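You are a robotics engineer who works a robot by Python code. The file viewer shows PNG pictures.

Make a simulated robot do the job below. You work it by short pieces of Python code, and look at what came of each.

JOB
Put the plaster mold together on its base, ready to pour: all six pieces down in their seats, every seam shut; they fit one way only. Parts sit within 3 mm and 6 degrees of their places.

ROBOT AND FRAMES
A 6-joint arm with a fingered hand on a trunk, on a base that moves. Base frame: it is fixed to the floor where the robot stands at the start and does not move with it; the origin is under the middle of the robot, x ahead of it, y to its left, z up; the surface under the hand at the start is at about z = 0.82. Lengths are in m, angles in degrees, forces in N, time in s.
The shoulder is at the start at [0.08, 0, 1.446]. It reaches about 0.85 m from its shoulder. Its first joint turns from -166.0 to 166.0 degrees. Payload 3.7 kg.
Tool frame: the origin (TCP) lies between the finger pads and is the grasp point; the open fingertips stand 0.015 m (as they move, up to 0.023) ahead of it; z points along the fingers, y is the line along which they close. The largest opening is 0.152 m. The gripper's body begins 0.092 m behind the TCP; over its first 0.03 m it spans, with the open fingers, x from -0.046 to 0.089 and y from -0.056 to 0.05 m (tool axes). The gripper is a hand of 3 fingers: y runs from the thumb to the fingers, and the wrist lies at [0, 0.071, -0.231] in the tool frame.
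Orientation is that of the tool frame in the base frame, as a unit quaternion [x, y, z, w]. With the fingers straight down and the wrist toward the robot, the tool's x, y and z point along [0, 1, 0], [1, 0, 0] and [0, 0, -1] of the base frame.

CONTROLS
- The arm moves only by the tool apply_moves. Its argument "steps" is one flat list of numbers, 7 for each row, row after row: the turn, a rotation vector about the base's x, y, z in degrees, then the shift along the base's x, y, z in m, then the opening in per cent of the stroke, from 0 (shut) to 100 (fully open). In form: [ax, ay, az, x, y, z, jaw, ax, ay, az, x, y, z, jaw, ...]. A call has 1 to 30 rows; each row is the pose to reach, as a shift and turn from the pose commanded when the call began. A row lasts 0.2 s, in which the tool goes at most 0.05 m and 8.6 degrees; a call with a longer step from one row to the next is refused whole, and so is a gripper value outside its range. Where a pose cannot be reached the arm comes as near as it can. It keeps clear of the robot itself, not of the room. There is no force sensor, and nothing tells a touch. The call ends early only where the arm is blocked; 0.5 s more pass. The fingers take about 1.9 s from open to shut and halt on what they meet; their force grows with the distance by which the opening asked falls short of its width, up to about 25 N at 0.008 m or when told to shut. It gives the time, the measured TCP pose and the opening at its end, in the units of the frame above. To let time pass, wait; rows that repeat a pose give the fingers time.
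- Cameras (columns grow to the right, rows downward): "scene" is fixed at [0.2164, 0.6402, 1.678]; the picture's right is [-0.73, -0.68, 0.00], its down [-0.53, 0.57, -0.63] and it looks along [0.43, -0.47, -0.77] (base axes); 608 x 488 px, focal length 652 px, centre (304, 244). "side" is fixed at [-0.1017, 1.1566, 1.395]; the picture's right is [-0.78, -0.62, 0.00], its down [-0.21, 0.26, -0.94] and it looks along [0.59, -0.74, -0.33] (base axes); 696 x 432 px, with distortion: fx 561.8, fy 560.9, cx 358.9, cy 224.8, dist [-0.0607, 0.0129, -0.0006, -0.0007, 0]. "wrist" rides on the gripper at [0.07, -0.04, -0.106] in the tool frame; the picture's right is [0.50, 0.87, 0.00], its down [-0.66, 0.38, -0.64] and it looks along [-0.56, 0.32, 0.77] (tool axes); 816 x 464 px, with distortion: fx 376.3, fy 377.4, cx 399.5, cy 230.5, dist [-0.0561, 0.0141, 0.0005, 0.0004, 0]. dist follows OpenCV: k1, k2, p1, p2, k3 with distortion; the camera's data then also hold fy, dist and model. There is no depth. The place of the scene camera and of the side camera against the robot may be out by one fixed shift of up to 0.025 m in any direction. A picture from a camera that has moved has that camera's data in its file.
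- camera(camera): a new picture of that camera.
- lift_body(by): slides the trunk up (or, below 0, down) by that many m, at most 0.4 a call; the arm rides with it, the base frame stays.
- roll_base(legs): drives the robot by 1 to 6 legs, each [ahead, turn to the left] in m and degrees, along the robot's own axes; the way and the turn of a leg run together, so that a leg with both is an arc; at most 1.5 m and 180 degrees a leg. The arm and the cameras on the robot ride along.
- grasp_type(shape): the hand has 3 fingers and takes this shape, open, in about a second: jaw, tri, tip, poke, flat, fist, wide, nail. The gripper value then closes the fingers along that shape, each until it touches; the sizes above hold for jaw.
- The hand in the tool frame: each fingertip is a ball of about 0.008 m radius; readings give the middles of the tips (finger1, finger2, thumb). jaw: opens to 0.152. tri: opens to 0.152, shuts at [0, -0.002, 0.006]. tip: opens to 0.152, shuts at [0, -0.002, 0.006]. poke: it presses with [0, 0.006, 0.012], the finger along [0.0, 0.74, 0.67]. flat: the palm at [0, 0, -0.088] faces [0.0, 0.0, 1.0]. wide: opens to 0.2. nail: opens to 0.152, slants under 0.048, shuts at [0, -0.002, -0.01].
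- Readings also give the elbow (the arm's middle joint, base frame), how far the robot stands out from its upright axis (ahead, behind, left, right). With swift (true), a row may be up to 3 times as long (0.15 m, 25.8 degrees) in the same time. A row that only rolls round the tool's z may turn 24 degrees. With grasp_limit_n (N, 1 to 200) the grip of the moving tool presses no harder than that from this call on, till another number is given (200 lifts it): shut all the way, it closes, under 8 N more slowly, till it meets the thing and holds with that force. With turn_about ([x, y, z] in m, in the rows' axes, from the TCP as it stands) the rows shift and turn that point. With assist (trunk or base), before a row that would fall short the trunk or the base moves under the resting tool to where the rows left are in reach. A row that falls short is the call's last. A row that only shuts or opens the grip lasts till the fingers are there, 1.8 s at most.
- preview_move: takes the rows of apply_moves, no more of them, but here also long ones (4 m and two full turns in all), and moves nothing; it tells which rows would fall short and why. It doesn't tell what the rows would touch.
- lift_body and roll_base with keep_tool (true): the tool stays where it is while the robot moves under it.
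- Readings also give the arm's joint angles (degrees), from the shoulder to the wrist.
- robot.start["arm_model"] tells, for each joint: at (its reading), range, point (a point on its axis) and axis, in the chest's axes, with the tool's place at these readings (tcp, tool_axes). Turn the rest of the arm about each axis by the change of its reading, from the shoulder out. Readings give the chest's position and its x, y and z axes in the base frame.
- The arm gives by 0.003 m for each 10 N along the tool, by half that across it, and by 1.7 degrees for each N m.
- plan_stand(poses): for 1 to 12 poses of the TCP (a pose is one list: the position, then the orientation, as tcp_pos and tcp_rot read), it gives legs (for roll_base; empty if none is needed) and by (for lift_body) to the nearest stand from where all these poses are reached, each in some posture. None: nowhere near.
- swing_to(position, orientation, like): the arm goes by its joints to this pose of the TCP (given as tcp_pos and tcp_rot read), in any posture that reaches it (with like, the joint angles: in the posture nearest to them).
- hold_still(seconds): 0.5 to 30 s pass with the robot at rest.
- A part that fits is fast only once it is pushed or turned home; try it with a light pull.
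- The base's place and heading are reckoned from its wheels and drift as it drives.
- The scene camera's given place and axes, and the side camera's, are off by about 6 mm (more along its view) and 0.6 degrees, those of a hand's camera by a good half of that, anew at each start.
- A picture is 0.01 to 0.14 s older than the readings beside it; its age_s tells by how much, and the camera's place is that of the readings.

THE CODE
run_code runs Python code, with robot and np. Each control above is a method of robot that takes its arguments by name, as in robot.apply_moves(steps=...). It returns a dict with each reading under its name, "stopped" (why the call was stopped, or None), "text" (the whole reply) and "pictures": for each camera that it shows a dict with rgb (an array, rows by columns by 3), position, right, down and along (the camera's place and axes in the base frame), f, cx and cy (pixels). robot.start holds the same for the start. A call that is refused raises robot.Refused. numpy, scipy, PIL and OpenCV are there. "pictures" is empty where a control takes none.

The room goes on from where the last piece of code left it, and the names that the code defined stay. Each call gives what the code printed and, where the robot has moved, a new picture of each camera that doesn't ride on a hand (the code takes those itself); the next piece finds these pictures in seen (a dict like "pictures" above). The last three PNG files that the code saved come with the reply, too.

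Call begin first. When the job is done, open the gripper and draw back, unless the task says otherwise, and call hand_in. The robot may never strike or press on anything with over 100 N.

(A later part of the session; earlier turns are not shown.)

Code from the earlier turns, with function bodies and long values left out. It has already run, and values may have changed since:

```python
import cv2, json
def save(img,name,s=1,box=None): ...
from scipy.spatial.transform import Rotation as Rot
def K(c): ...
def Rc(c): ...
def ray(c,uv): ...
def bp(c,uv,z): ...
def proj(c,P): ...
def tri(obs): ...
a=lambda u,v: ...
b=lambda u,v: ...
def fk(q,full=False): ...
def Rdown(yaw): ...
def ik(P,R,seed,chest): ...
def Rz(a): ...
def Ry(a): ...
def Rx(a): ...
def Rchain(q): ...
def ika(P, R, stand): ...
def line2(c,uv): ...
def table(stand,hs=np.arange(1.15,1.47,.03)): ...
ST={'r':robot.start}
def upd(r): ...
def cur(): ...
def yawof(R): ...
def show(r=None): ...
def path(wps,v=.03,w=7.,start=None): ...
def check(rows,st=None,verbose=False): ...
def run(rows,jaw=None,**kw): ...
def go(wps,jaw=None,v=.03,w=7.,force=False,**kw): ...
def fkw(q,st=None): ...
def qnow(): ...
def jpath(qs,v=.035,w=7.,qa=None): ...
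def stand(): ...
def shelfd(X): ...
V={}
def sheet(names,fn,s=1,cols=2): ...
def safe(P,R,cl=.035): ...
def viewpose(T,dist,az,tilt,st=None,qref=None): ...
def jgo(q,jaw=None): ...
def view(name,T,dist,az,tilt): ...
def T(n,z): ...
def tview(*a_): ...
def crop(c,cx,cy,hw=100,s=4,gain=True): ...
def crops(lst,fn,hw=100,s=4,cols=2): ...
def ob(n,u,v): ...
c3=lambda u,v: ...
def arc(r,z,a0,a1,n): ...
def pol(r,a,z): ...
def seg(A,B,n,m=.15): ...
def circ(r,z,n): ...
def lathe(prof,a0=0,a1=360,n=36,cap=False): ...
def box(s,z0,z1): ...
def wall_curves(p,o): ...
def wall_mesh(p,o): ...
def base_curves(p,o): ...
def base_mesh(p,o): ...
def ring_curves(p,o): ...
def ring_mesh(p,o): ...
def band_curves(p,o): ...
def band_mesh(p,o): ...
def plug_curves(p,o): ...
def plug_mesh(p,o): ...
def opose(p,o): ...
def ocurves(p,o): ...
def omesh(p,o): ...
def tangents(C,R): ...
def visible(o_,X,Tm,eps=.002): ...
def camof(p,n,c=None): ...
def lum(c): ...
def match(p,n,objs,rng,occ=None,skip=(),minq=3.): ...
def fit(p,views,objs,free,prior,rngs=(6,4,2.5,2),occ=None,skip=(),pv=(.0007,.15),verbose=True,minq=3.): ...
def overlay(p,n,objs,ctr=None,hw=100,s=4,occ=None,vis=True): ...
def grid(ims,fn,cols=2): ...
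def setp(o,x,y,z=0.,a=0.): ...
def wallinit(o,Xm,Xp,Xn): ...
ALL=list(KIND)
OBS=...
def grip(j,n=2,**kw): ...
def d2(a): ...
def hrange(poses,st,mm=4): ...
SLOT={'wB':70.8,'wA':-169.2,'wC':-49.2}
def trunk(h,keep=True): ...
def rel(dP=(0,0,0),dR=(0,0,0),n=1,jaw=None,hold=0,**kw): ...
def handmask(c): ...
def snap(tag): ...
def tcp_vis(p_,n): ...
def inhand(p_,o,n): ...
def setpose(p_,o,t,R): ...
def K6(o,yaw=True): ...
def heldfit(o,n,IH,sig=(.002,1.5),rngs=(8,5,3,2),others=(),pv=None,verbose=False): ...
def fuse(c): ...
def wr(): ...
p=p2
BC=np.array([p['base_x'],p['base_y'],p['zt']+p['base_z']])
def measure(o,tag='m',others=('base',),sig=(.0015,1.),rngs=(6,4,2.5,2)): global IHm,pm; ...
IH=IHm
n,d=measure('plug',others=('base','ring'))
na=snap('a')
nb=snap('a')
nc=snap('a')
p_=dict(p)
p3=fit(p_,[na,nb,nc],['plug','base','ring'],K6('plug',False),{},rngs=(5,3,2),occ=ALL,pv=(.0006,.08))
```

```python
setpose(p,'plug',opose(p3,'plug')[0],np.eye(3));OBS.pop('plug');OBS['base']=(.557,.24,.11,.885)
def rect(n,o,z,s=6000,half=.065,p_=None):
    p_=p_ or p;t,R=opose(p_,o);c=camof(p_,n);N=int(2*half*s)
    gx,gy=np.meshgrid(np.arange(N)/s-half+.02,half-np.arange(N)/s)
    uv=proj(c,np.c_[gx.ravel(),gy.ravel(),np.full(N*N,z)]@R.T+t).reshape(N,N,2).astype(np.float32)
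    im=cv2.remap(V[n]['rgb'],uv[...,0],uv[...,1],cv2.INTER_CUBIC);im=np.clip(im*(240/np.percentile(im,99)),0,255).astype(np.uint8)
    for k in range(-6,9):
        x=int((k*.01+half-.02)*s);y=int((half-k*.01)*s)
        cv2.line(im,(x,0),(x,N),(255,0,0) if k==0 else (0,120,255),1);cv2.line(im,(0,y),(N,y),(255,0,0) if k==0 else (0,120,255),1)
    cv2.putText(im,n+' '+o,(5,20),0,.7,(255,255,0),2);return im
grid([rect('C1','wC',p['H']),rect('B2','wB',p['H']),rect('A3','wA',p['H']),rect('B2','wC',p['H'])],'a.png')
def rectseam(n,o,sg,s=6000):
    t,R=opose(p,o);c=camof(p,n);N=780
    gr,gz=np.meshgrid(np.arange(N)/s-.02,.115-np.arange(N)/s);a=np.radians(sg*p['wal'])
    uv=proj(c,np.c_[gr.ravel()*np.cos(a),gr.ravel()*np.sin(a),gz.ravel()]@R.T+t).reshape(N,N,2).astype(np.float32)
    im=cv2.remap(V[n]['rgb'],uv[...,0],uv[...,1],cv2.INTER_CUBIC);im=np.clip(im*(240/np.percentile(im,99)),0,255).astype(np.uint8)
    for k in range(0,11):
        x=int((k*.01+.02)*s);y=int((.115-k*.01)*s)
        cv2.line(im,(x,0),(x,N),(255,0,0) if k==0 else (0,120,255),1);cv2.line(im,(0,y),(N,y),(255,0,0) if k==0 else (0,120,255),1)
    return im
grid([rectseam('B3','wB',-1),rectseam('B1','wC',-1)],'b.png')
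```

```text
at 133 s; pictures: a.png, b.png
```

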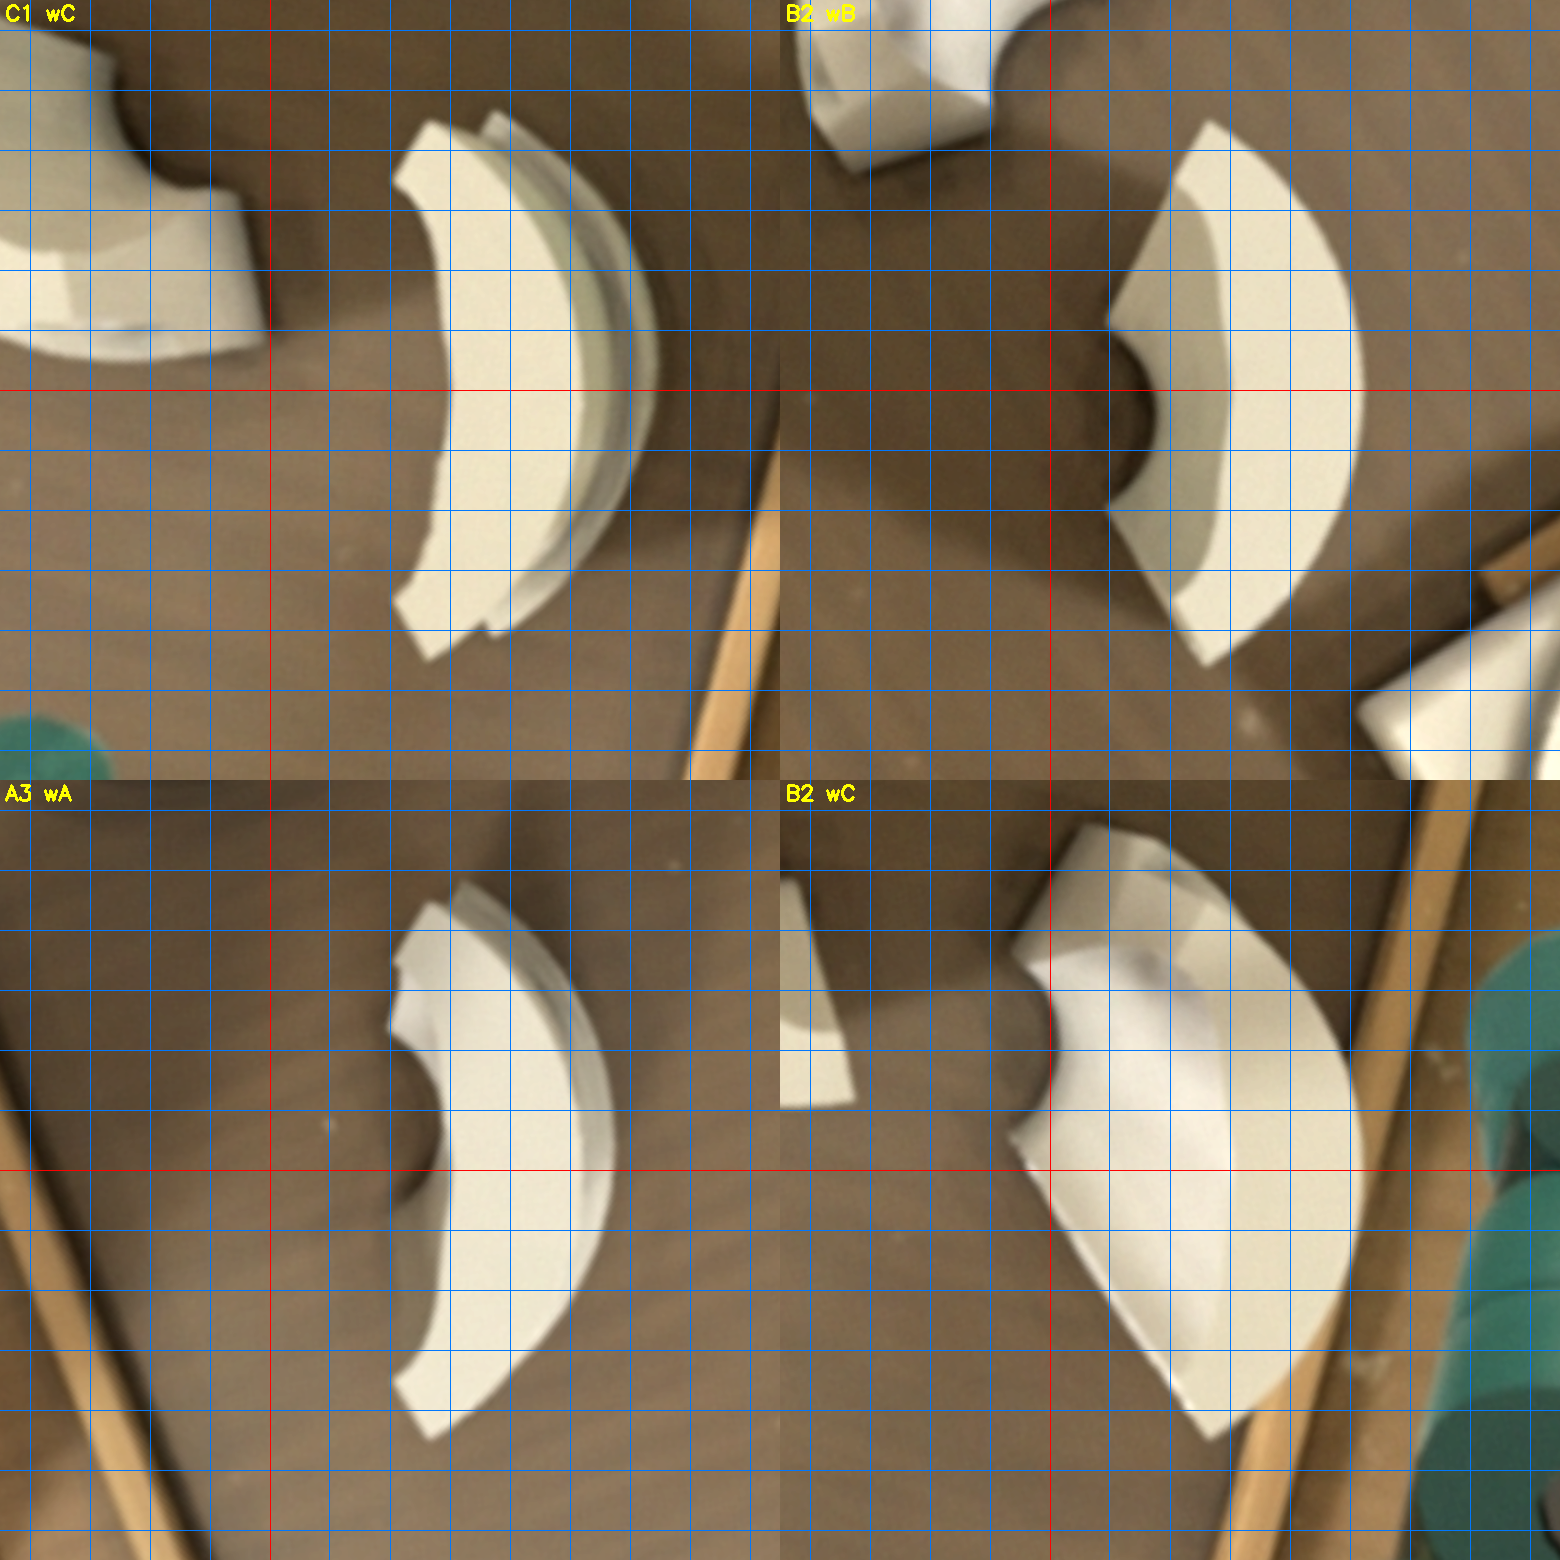

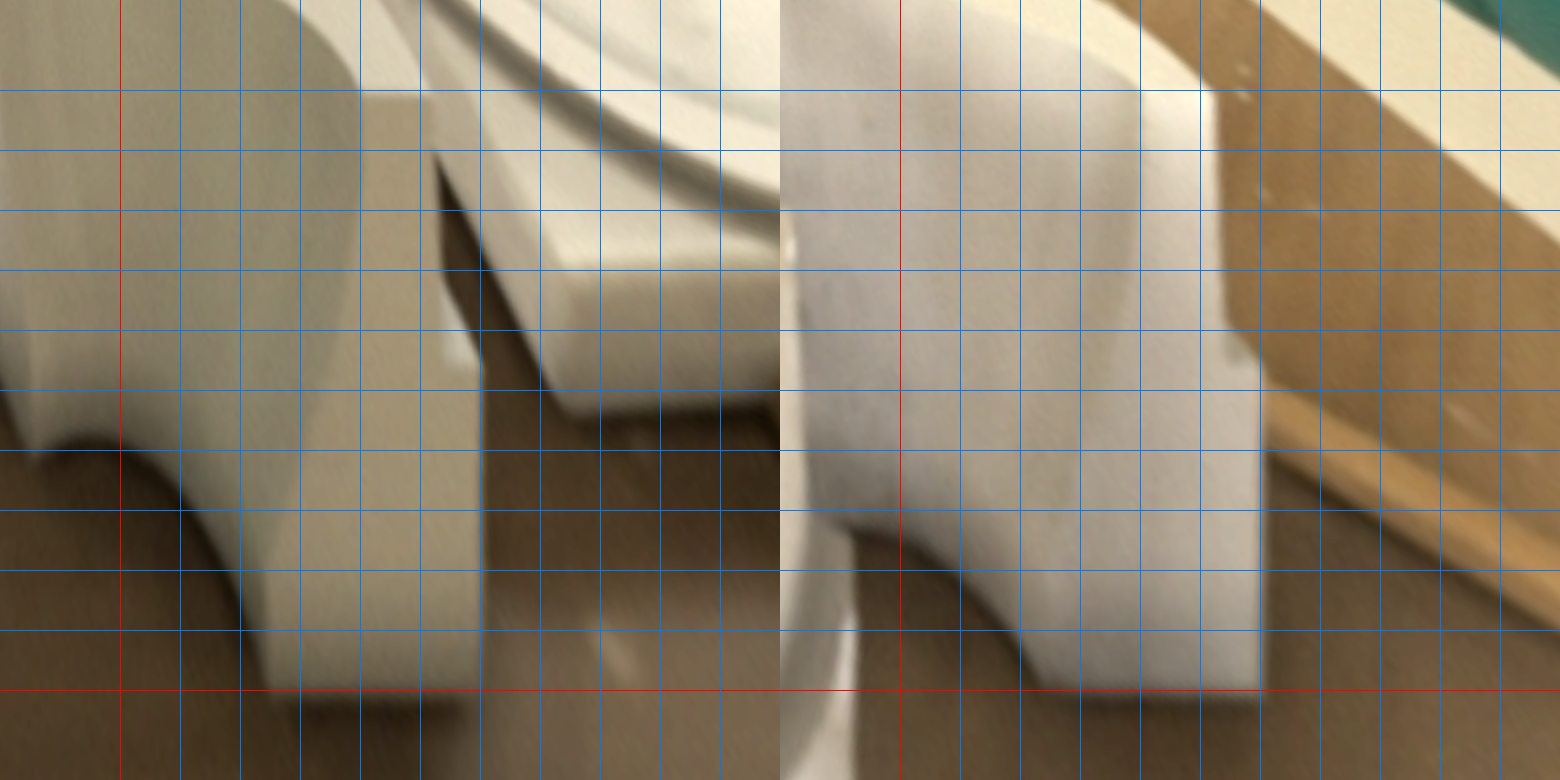

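```python
p['Rti']=.0404
def wpos(o,x,z,p_=None):
    t,R=opose(p_ or p,o);return t+R@np.array([x,0,z])
yC=p['wC_a']+180
grip(40)
go([((.6,.12,1.0),Rdown(125)),(wpos('wC',.027,.15),Rdown(yC)),(wpos('wC',.027,.125),Rdown(yC))]);show()
def locate(o,ns,fr=('_x','_y','_a'),others=(),pv=(.0006,.08),rngs=(5,3,2)):
    p3=fit(p,ns,[o]+list(others),[o+k for k in fr],{},rngs=rngs,occ=ALL,pv=pv,verbose=False)
    print(o,{k:round(p3[o+k]-p[o+k],4) for k in fr});return p3
def tcp_in(o,tag='t',others=()):
    global pm
    n=snap(tag);pm=fit(p,[n],[o]+list(others),[],{},rngs=(6,4,2.5,2),occ=ALL,pv=(.001,.1),verbose=False)
    P_,R_=tcp_vis(pm,n);t,R=opose(p,o);print(n,'tcp in',o,(R.T@(P_-t)*1000).round(1),'yaw rel %.2f'%((yawof(R_)-p[o+'_a']+90)%180-90),'z',R_[:,2],'corr',np.array([pm[f'{n}_t{i}']*1000 for i in range(3)]).round(1));return n,P_,R_
n,P_,R_=tcp_in('wC',others=('wB','base'))
grid([overlay(pm,n,['wC','wB'],occ=ALL,hw=200,s=3)],'b.png',1)
pl=BC+d2(SLOT['wC'])*.033
for h in (1.42,1.45,1.475):
    print(h,check(path([(wpos('wC',.033,.089),Rdown(yC)),(wpos('wC',.033,.215),Rdown(yC+5)),(pl+[0,0,.19],Rdown(131)),(pl+[0,0,.089],Rdown(131))]),(*stand()[:3],h)))
```

```text
t 137.5 P [ 0.6635 -0.0018  0.9556] yaw 116.0 z [-0.0043  0.001  -1.    ] gap 0.0602 q [25.6, 31.2, 0.0, 74.8, -29.8, -79.2, -131.8] h 1.4231 st [0.1047, 0.1627, 11.3] stopped None
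t15 tcp in wC [ 27.2   1.8 123.3] yaw rel -0.06 z [-0.0022  0.0024 -1.    ] corr [-0.3  0.3 -0.1]
1.42 (np.float64(4.3), np.float64(1.096))
1.45 (np.float64(9.1), np.float64(1.124))
1.475 (np.float64(13.1), np.float64(1.148))
at 137 s; pictures: scene, side, b.png
```

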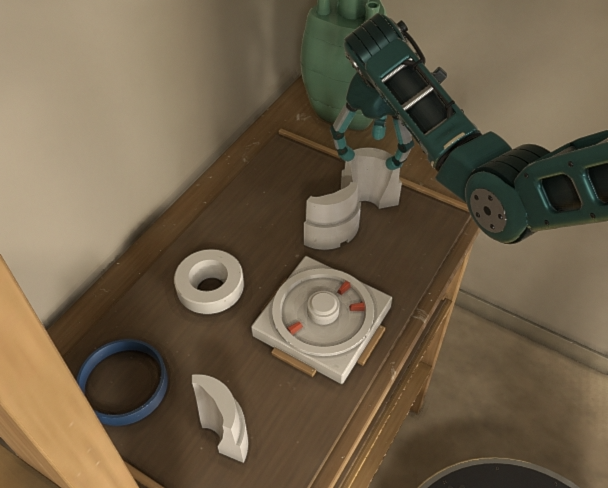

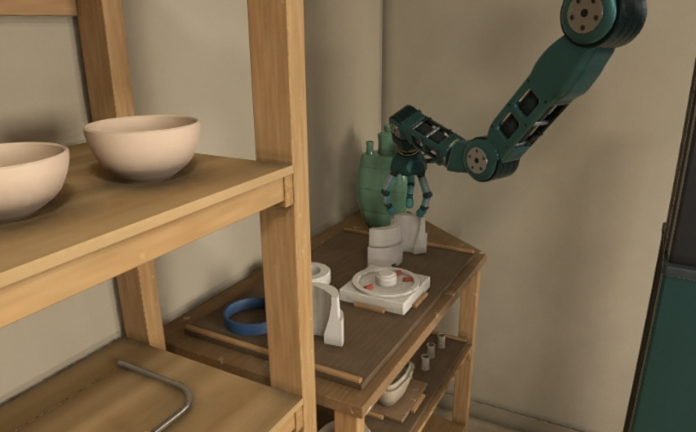

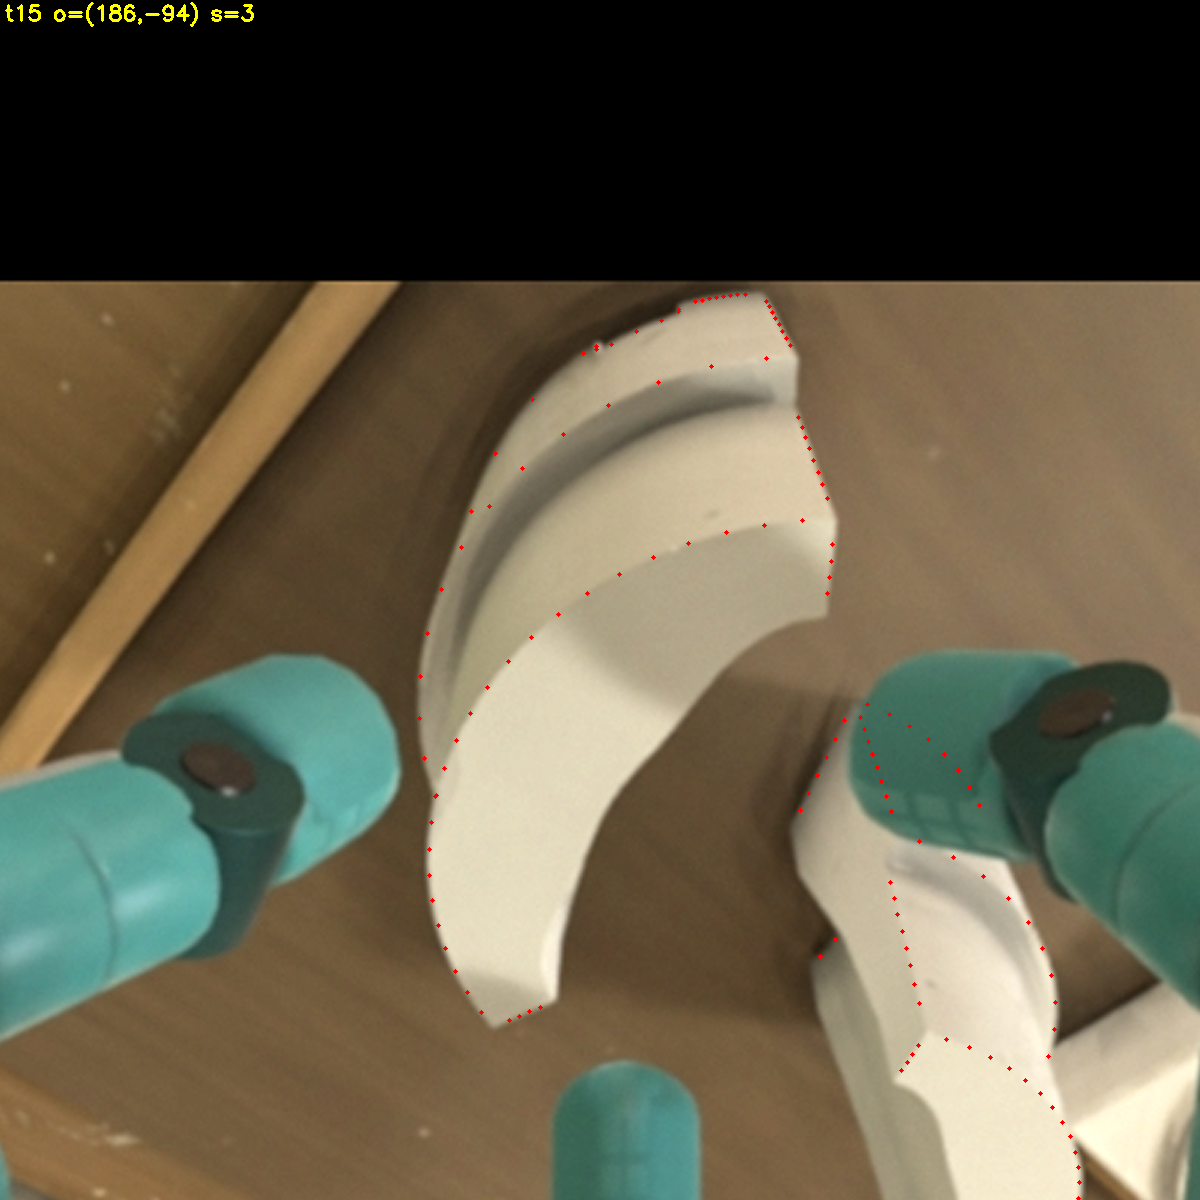

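```python
def servo_to(o,x,z,yawoff,P_,R_,n=4,jaw=None,rot=True,y=0.):
    t,R=opose(p,o);tgt=t+R@np.array([x,y,z]);dR=np.degrees(Rot.from_matrix(Rdown(p[o+'_a']+yawoff)@R_.T).as_rotvec()) if rot else (0,0,0)
    return rel(tgt-P_,dR,n=n,hold=1,jaw=jaw)
trunk(1.46)
n,P_,R_=tcp_in('wC',others=('wB','base'))
servo_to('wC',.0265,.116,180,P_,R_,n=2)
n,P_,R_=tcp_in('wC',others=('wB','base'))
servo_to('wC',.0265,.088,180,P_,R_,n=6,rot=False)
n,P_,R_=tcp_in('wC',others=('wB','base'))
servo_to('wC',.0295,.088,180,P_,R_,n=3,rot=False,jaw=34)
n,P_,R_=tcp_in('wC',others=('wB','base'));print(ST['r']['fingertips'])
grid([overlay(pm,n,['wC','wB'],ctr=(400,220),occ=ALL,hw=220,s=3)],'b.png',1)
```

```text
t16 tcp in wC [ 27.2   1.7 123. ] yaw rel -0.06 z [-0.0016  0.0015 -1.    ] corr [-0.4  0.5  0.1]
t17 tcp in wC [ 26.1   0.2 116.4] yaw rel -0.06 z [-0.0006  0.0014 -1.    ] corr [-0.9 -0.3 -0.1]
t18 tcp in wC [27.5 -0.5 88.4] yaw rel -0.07 z [-0.001   0.0014 -1.    ] corr [ 0.1  0.4 -0.5]
t19 tcp in wC [28.8 -0.3 87.5] yaw rel -0.04 z [-0.0007  0.0013 -1.    ] corr [-0.3 -0.1  0.5]
[[0.0288, 0.0168, 0.0057], [-0.0291, 0.0171, 0.0063], [-0.0001, -0.034, 0.0056]]
at 142 s; pictures: scene, side, b.png
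```

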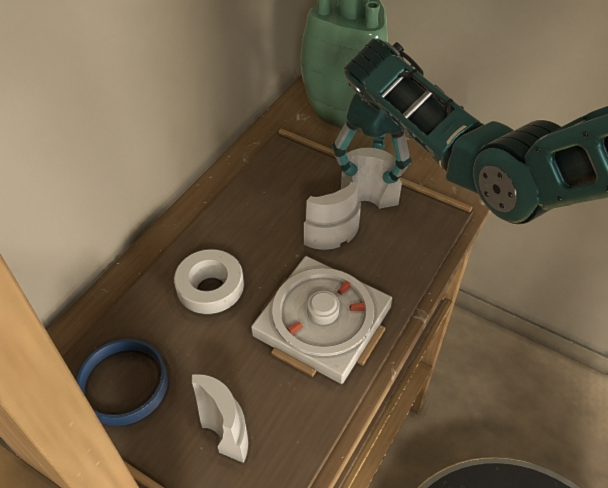

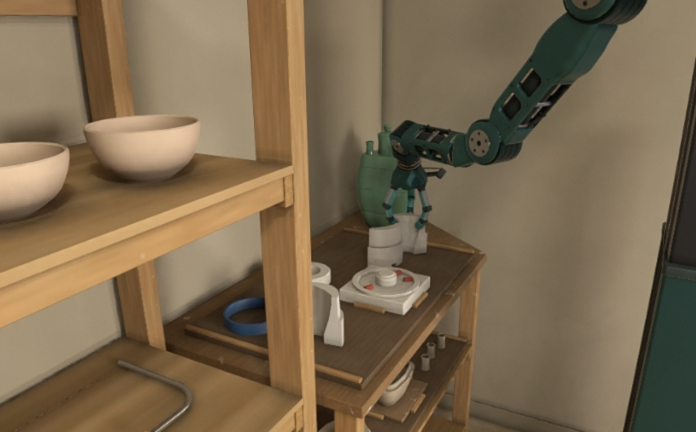

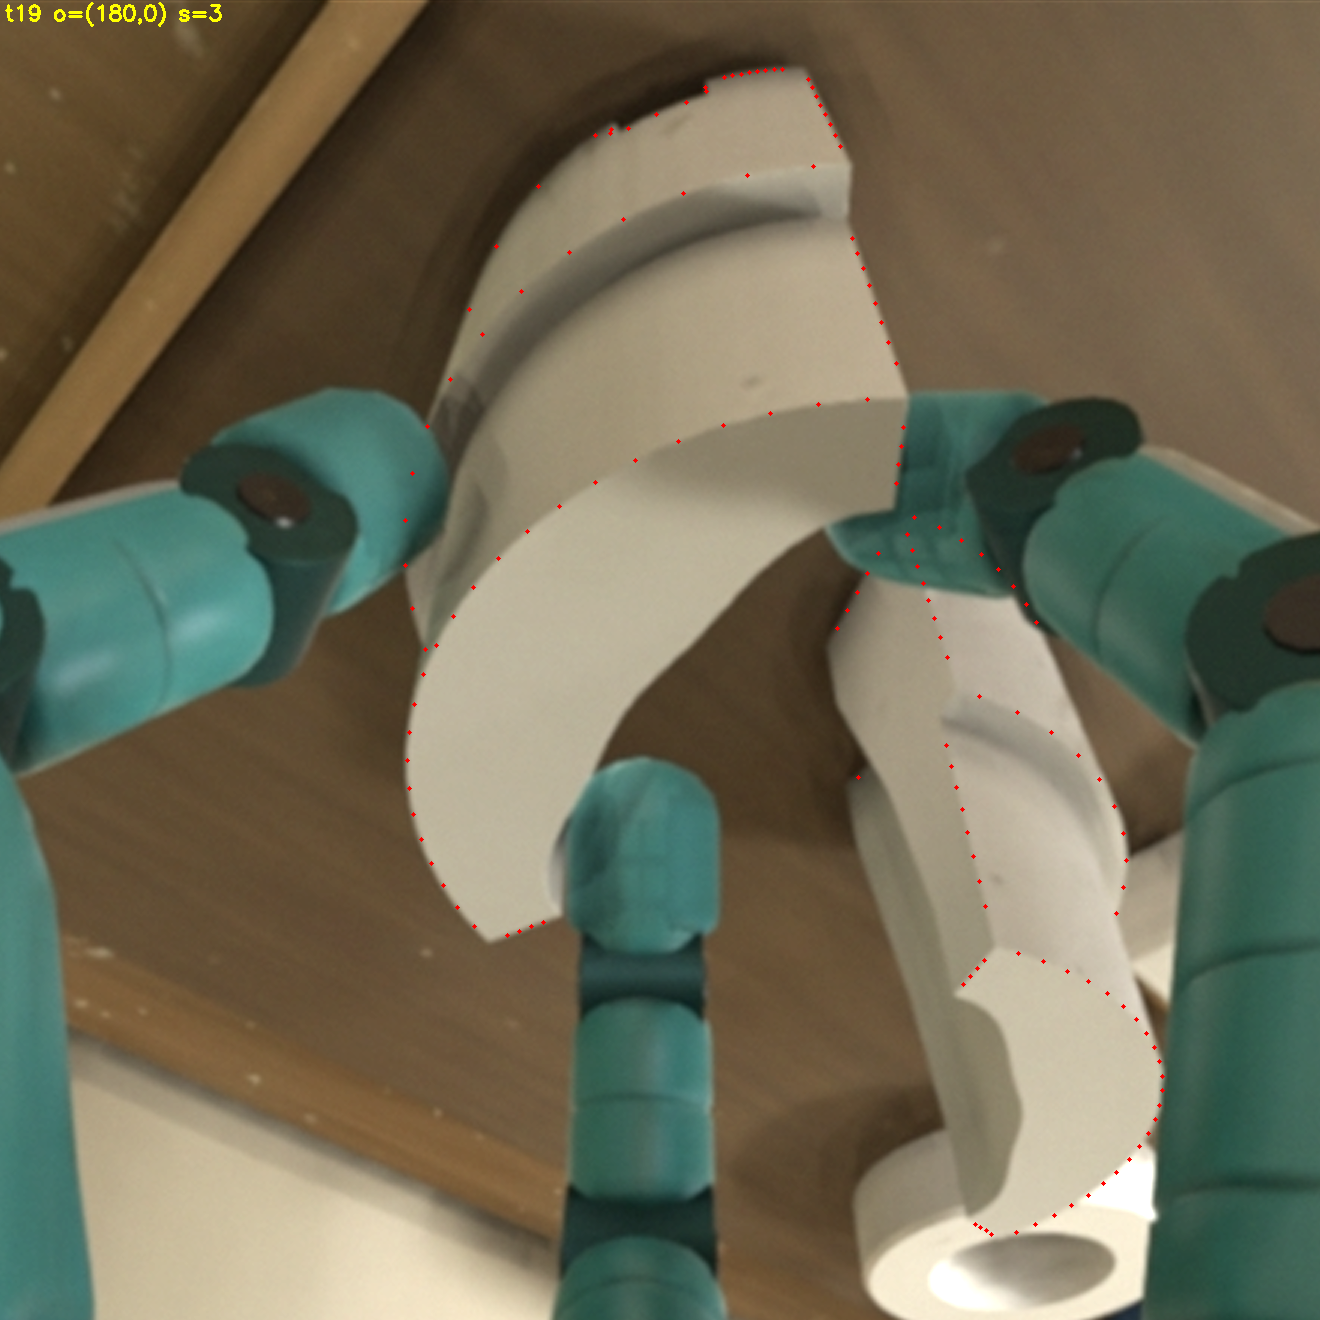

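```python
servo_to('wC',.0322,.088,180,P_,R_,n=3,rot=False,jaw=28)
n,P_,R_=tcp_in('wC',others=('wB','base'));print(ST['r']['fingertips'])
IH=inhand(pm,'wC',n);print(IH[0])
r=grip(0,n=3,grasp_limit_n=25);print(r['finger_gap'],r['fingertips'])
def rep(o):
    z=IHm[1][:,2];print('   in-hand tilt deg',np.degrees(z[:2]).round(2),'yaw',np.degrees(np.arctan2(IHm[1][1,0],IHm[1][0,0])).round(2),'tips',ST['r']['fingertips'])
n,d=measure('wC',others=('wB','base'),sig=(.003,3));rep('wC');IH=IHm
rel((0,0,.02),n=6,hold=2)
n,d=measure('wC',others=('wB','base'),sig=(.003,3));rep('wC');IH=IHm
grid([overlay(pm,n,['wC','wB'],ctr=(400,220),occ=ALL,hw=220,s=3)],'b.png',1)
```

```text
t20 tcp in wC [31.2  0.5 88.5] yaw rel -0.18 z [ 0.0002 -0.0009 -1.    ] corr [-0.3  0.7 -0.3]
[[0.0183, 0.0108, 0.0041], [-0.0197, 0.0113, 0.0034], [0.0002, -0.0284, 0.006]]
[0.0006 0.0313 0.0884]
0.0359 [[0.0091, 0.0045, -0.0012], [-0.008, 0.0048, -0.0007], [-0.0003, -0.03, 0.0059]]
m21 off mm [  93.55 -216.52  -24.5 ] tilt 2.6 0.94 yaw -65.12 | inhand [-0.7 31.6 85.7] cam corr [ 0.3  0.3 -0.6] tcp [ 0.6636 -0.0057  0.9216]
   in-hand tilt deg [ 0.25 -2.76] yaw -88.89 tips [[0.0091, 0.0045, -0.0012], [-0.008, 0.0048, -0.0007], [-0.0003, -0.03, 0.0059]]
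m22 off mm [  93.02 -215.78   -5.09] tilt 3.21 1.45 yaw -65.34 | inhand [-0.7 32.4 85.5] cam corr [-0.1  0.1 -0.4] tcp [ 0.6641 -0.0058  0.9404]
   in-hand tilt deg [ 0.16 -3.42] yaw -88.63 tips [[0.0082, 0.0044, -0.0017], [-0.008, 0.0048, -0.0007], [-0.0003, -0.03, 0.0059]]
at 146 s; pictures: scene, side, b.png
```

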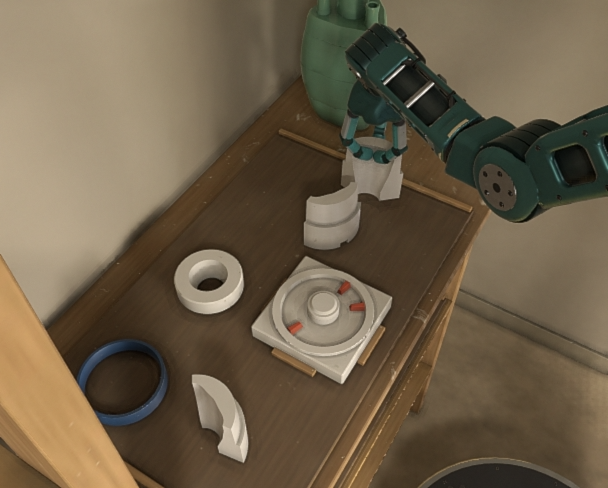

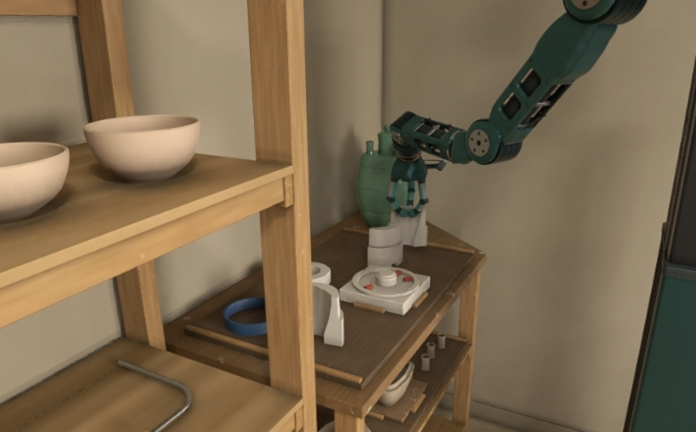

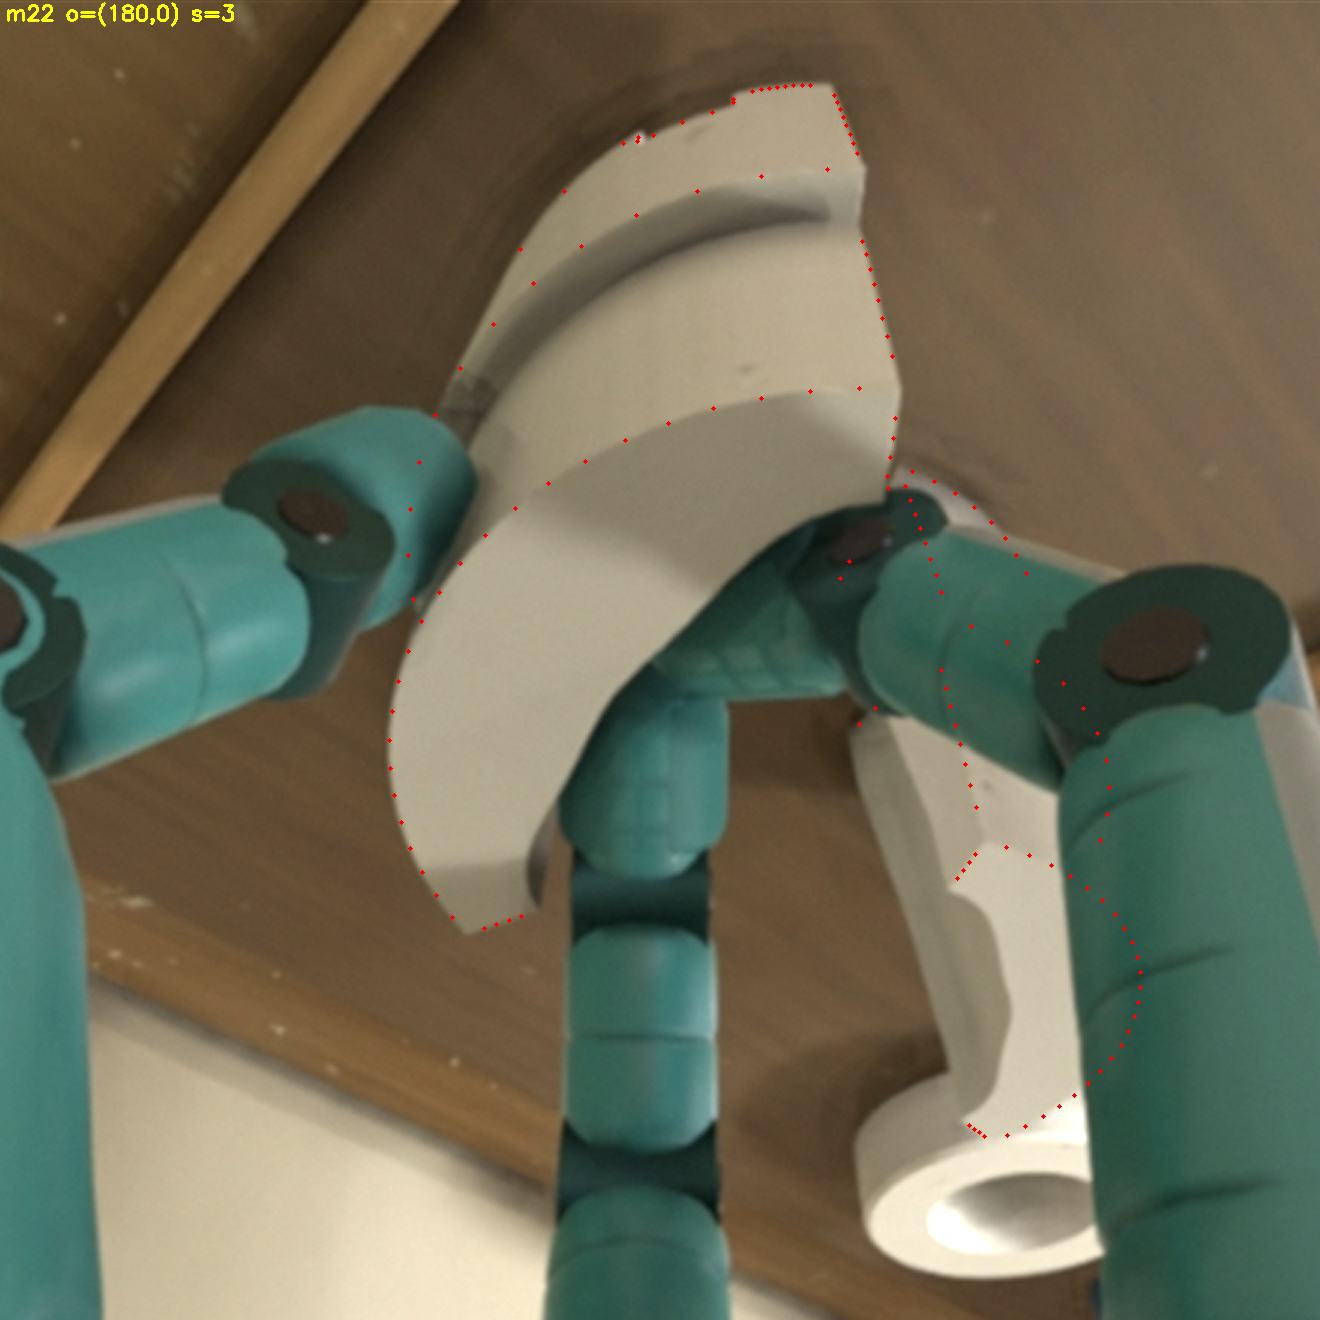

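```python
for i in range(3):
    upd(robot.hold_still(seconds=2))
    n,d=measure('wC',others=('wB','base'),sig=(.003,3));rep('wC');IH=IHm
```

```text
m23 off mm [  92.94 -215.74   -5.3 ] tilt 3.22 1.47 yaw -65.36 | inhand [-0.7 32.4 85.5] cam corr [-0.1  0.  -0.4] tcp [ 0.664  -0.0057  0.9402]
   in-hand tilt deg [ 0.15 -3.41] yaw -88.61 tips [[0.0082, 0.0044, -0.0017], [-0.008, 0.0048, -0.0007], [-0.0003, -0.03, 0.0059]]
m24 off mm [  92.93 -215.71   -5.31] tilt 3.22 1.46 yaw -65.34 | inhand [-0.7 32.4 85.5] cam corr [-0.1  0.1 -0.4] tcp [ 0.664  -0.0057  0.9402]
   in-hand tilt deg [ 0.17 -3.41] yaw -88.63 tips [[0.0082, 0.0044, -0.0017], [-0.008, 0.0048, -0.0007], [-0.0003, -0.03, 0.0059]]
m25 off mm [  92.93 -215.69   -5.34] tilt 3.22 1.46 yaw -65.36 | inhand [-0.7 32.4 85.5] cam corr [-0.1  0.1 -0.4] tcp [ 0.664  -0.0057  0.9402]
   in-hand tilt deg [ 0.17 -3.41] yaw -88.62 tips [[0.0082, 0.0044, -0.0017], [-0.008, 0.0048, -0.0007], [-0.0003, -0.03, 0.0059]]
at 152 s; pictures: scene, side
```

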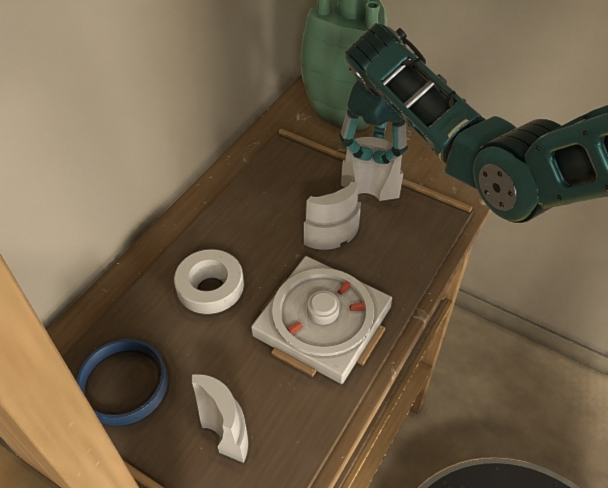

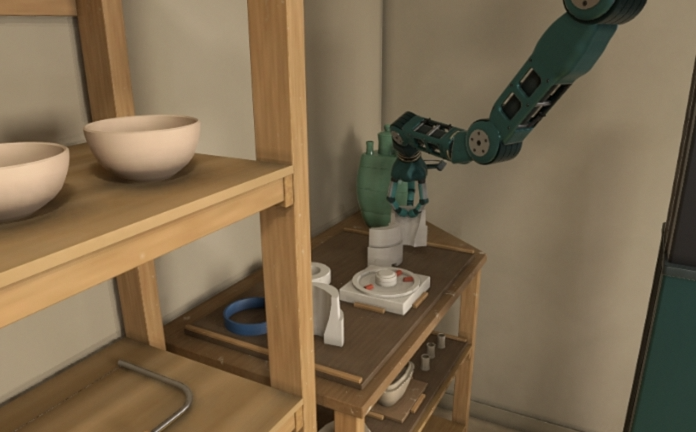

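```python
def tool_for(t,R): Rt=R@IH[1].T;return np.array(t)-Rt@IH[0],Rt
SLOT={'wB':p['base_a']+60,'wA':p['base_a']-180,'wC':p['base_a']-60}
BC=np.array([p['base_x'],p['base_y'],p['zt']+p['base_z']+.0004])
t0_=np.array([p['wC_x'],p['wC_y'],.955])
go([tool_for(t0_,Rz(-64))],v=.015)
go([tool_for([.57,.14,.955],Rz(-55)),tool_for([*BC[:2],.95],Rz(SLOT['wC'])),tool_for(BC+[0,0,.04]+d2(SLOT['wC'])*.002,Rz(SLOT['wC']))],v=.015,w=3);show()
n,d=measure('wC',others=('base','ring','plug'),sig=(.002,2));rep('wC');IH=IHm
grid([overlay(pm,n,['wC','base','plug'],ctr=(400,220),occ=ALL,hw=220,s=3)],'b.png',1)
```

```text
t 159.0 P [0.5768 0.2175 0.9841] yaw 132.4 z [ 0.0295 -0.0486 -0.9984] gap 0.0353 q [-5.6, 12.1, 0.0, 102.8, -38.4, -92.5, -125.4] h 1.4581 st [0.1047, 0.1628, 11.3] stopped None
m26 off mm [ 0.37 -1.59 36.85] tilt -0.01 0.61 yaw -49.22 | inhand [-0.7 32.4 85.2] cam corr [-0.5  0.  -0.7] tcp [0.5769 0.2176 0.9845]
   in-hand tilt deg [ 0.14 -3.61] yaw -88.45 tips [[0.0082, 0.0044, -0.0017], [-0.008, 0.0039, -0.0007], [-0.0003, -0.03, 0.0059]]
at 159 s; pictures: scene, side, b.png
```

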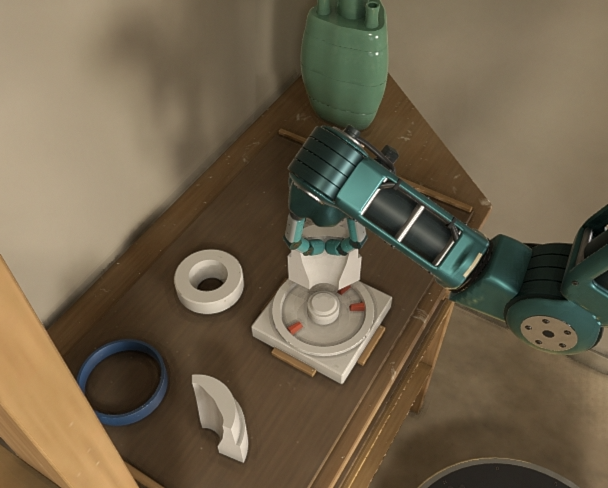

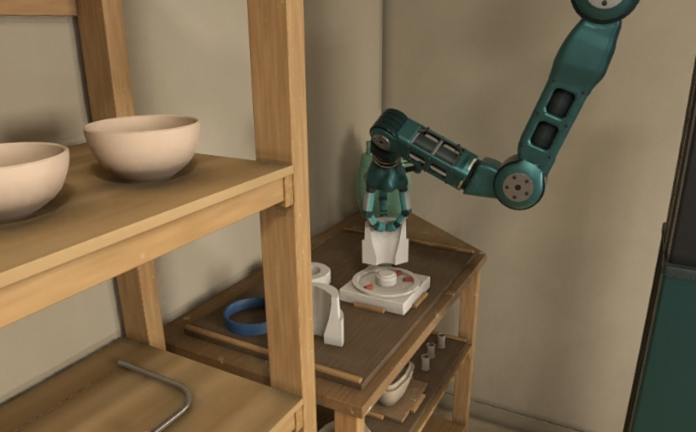

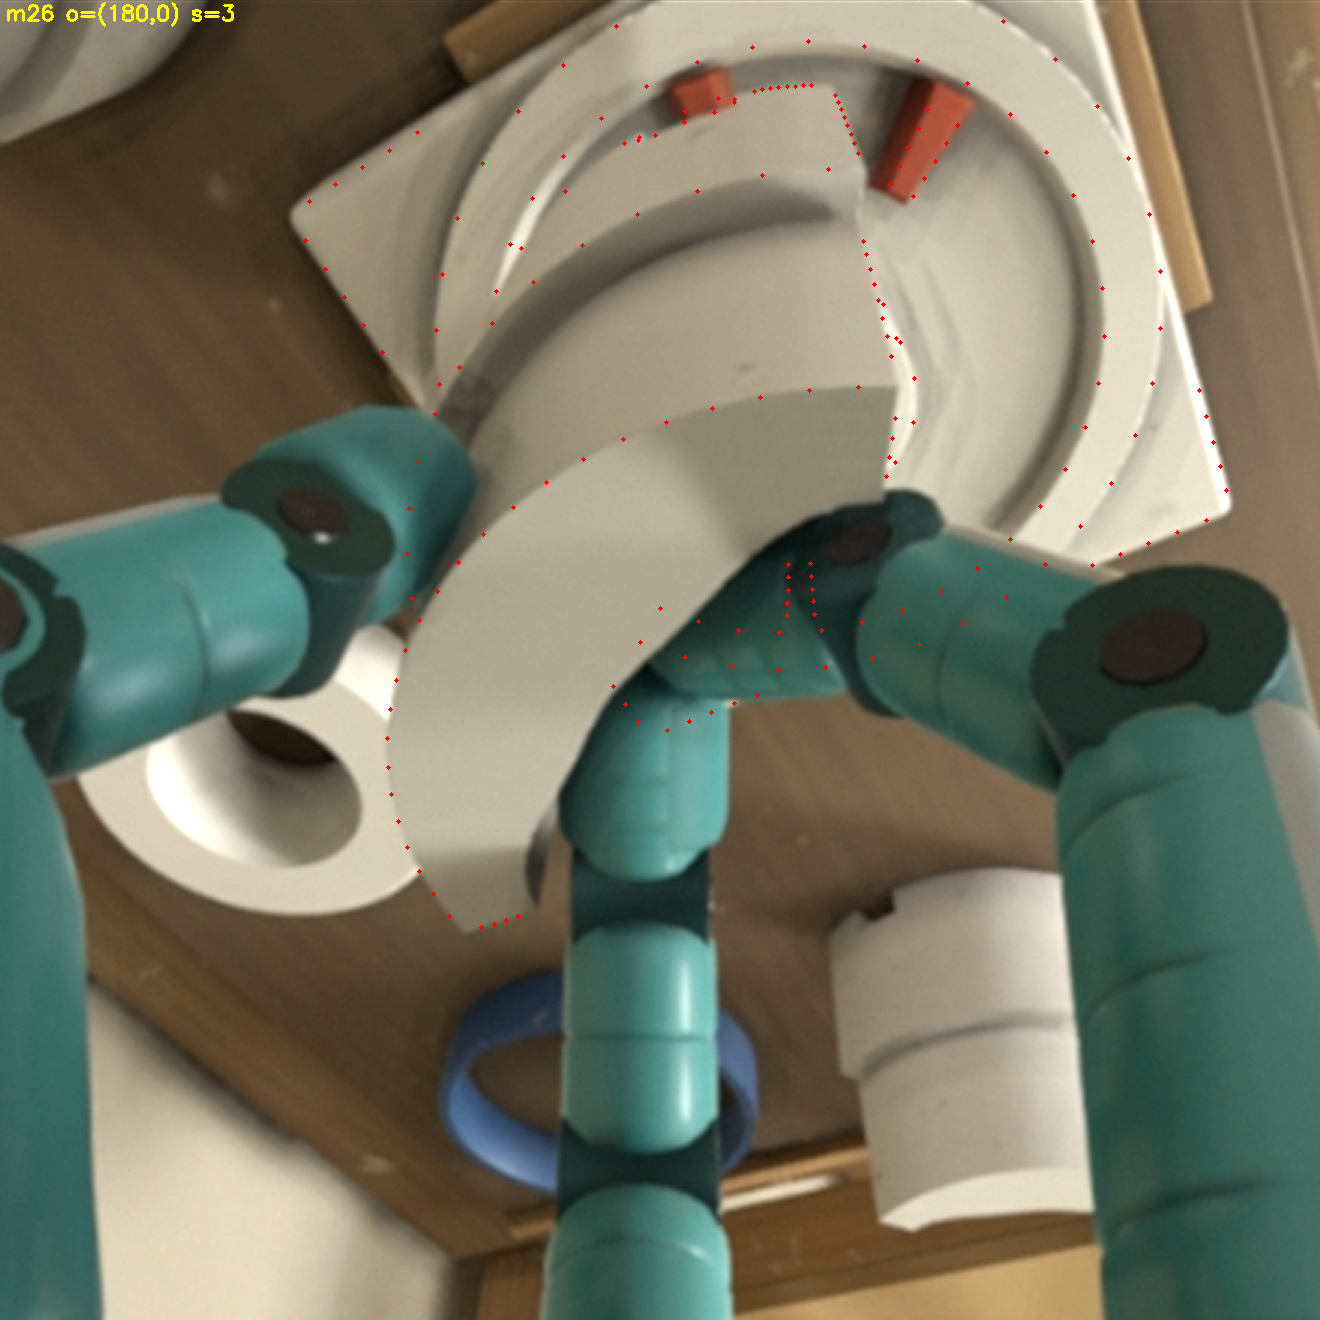

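```python
def objservo(o,n_,tT,RT,n=4,rot=1.,gain=1.):
    t,R=opose(pm,o);P_,R_=tcp_vis(pm,n_);rv=Rot.from_matrix(RT@R.T).as_rotvec()*rot;dR=Rot.from_rotvec(rv).as_matrix()
    dt=np.array(tT)-t;dt[:2]*=gain
    dP=(t+dt+dR@(P_-t))-P_
    return rel(dP,np.degrees(rv),n=n,hold=1)
def wrep(o,p_=None):
    t,R=opose(p_ or pm,o);S=Rz(SLOT[o]);q_=S.T@(t+R@[.04,0,0]-BC)-[.04,0,0];top=S.T@(t+R@[.04,0,.1]-BC)-[.04,0,.1]
    print('   seat frame: foot (rad,tan,z) mm',(q_*1000).round(2),'top',(top*1000).round(2),'rot deg',np.degrees(Rot.from_matrix(S.T@R).as_rotvec()).round(2));return q_
o='wC';OT=('base','ring','plug')
for z,dr in ((.03,.002),(.013,.0015)):
    objservo(o,n,BC+[0,0,z]+d2(SLOT[o])*dr,Rz(SLOT[o]),n=5)
    n,d=measure(o,others=OT);wrep(o);IH=IHm
grid([overlay(pm,n,['wC','base','plug'],ctr=(400,220),occ=ALL,hw=220,s=3)],'b.png',1)
```

```text
m27 off mm [ 1.65 -2.29 31.37] tilt -0.31 -0.13 yaw -49.17 | inhand [-0.6 32.6 85.2] cam corr [-0.5  0.3 -0.9] tcp [0.5772 0.2171 0.9796]
   seat frame: foot (rad,tan,z) mm [ 2.82 -0.26 31.6 ] top [ 2.25 -0.07 31.6 ] rot deg [-0.1  -0.32 -0.01]
m28 off mm [ 1.38 -0.46 12.42] tilt 0.12 -0.41 yaw -49.11 | inhand [-0.6 32.6 85.3] cam corr [-0.2  0.4  0.2] tcp [0.5761 0.2181 0.9595]
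   seat frame: foot (rad,tan,z) mm [ 1.25  0.77 12.55] top [ 0.94  0.09 12.55] rot deg [ 0.39 -0.18  0.04]
at 162 s; pictures: scene, side, b.png
```

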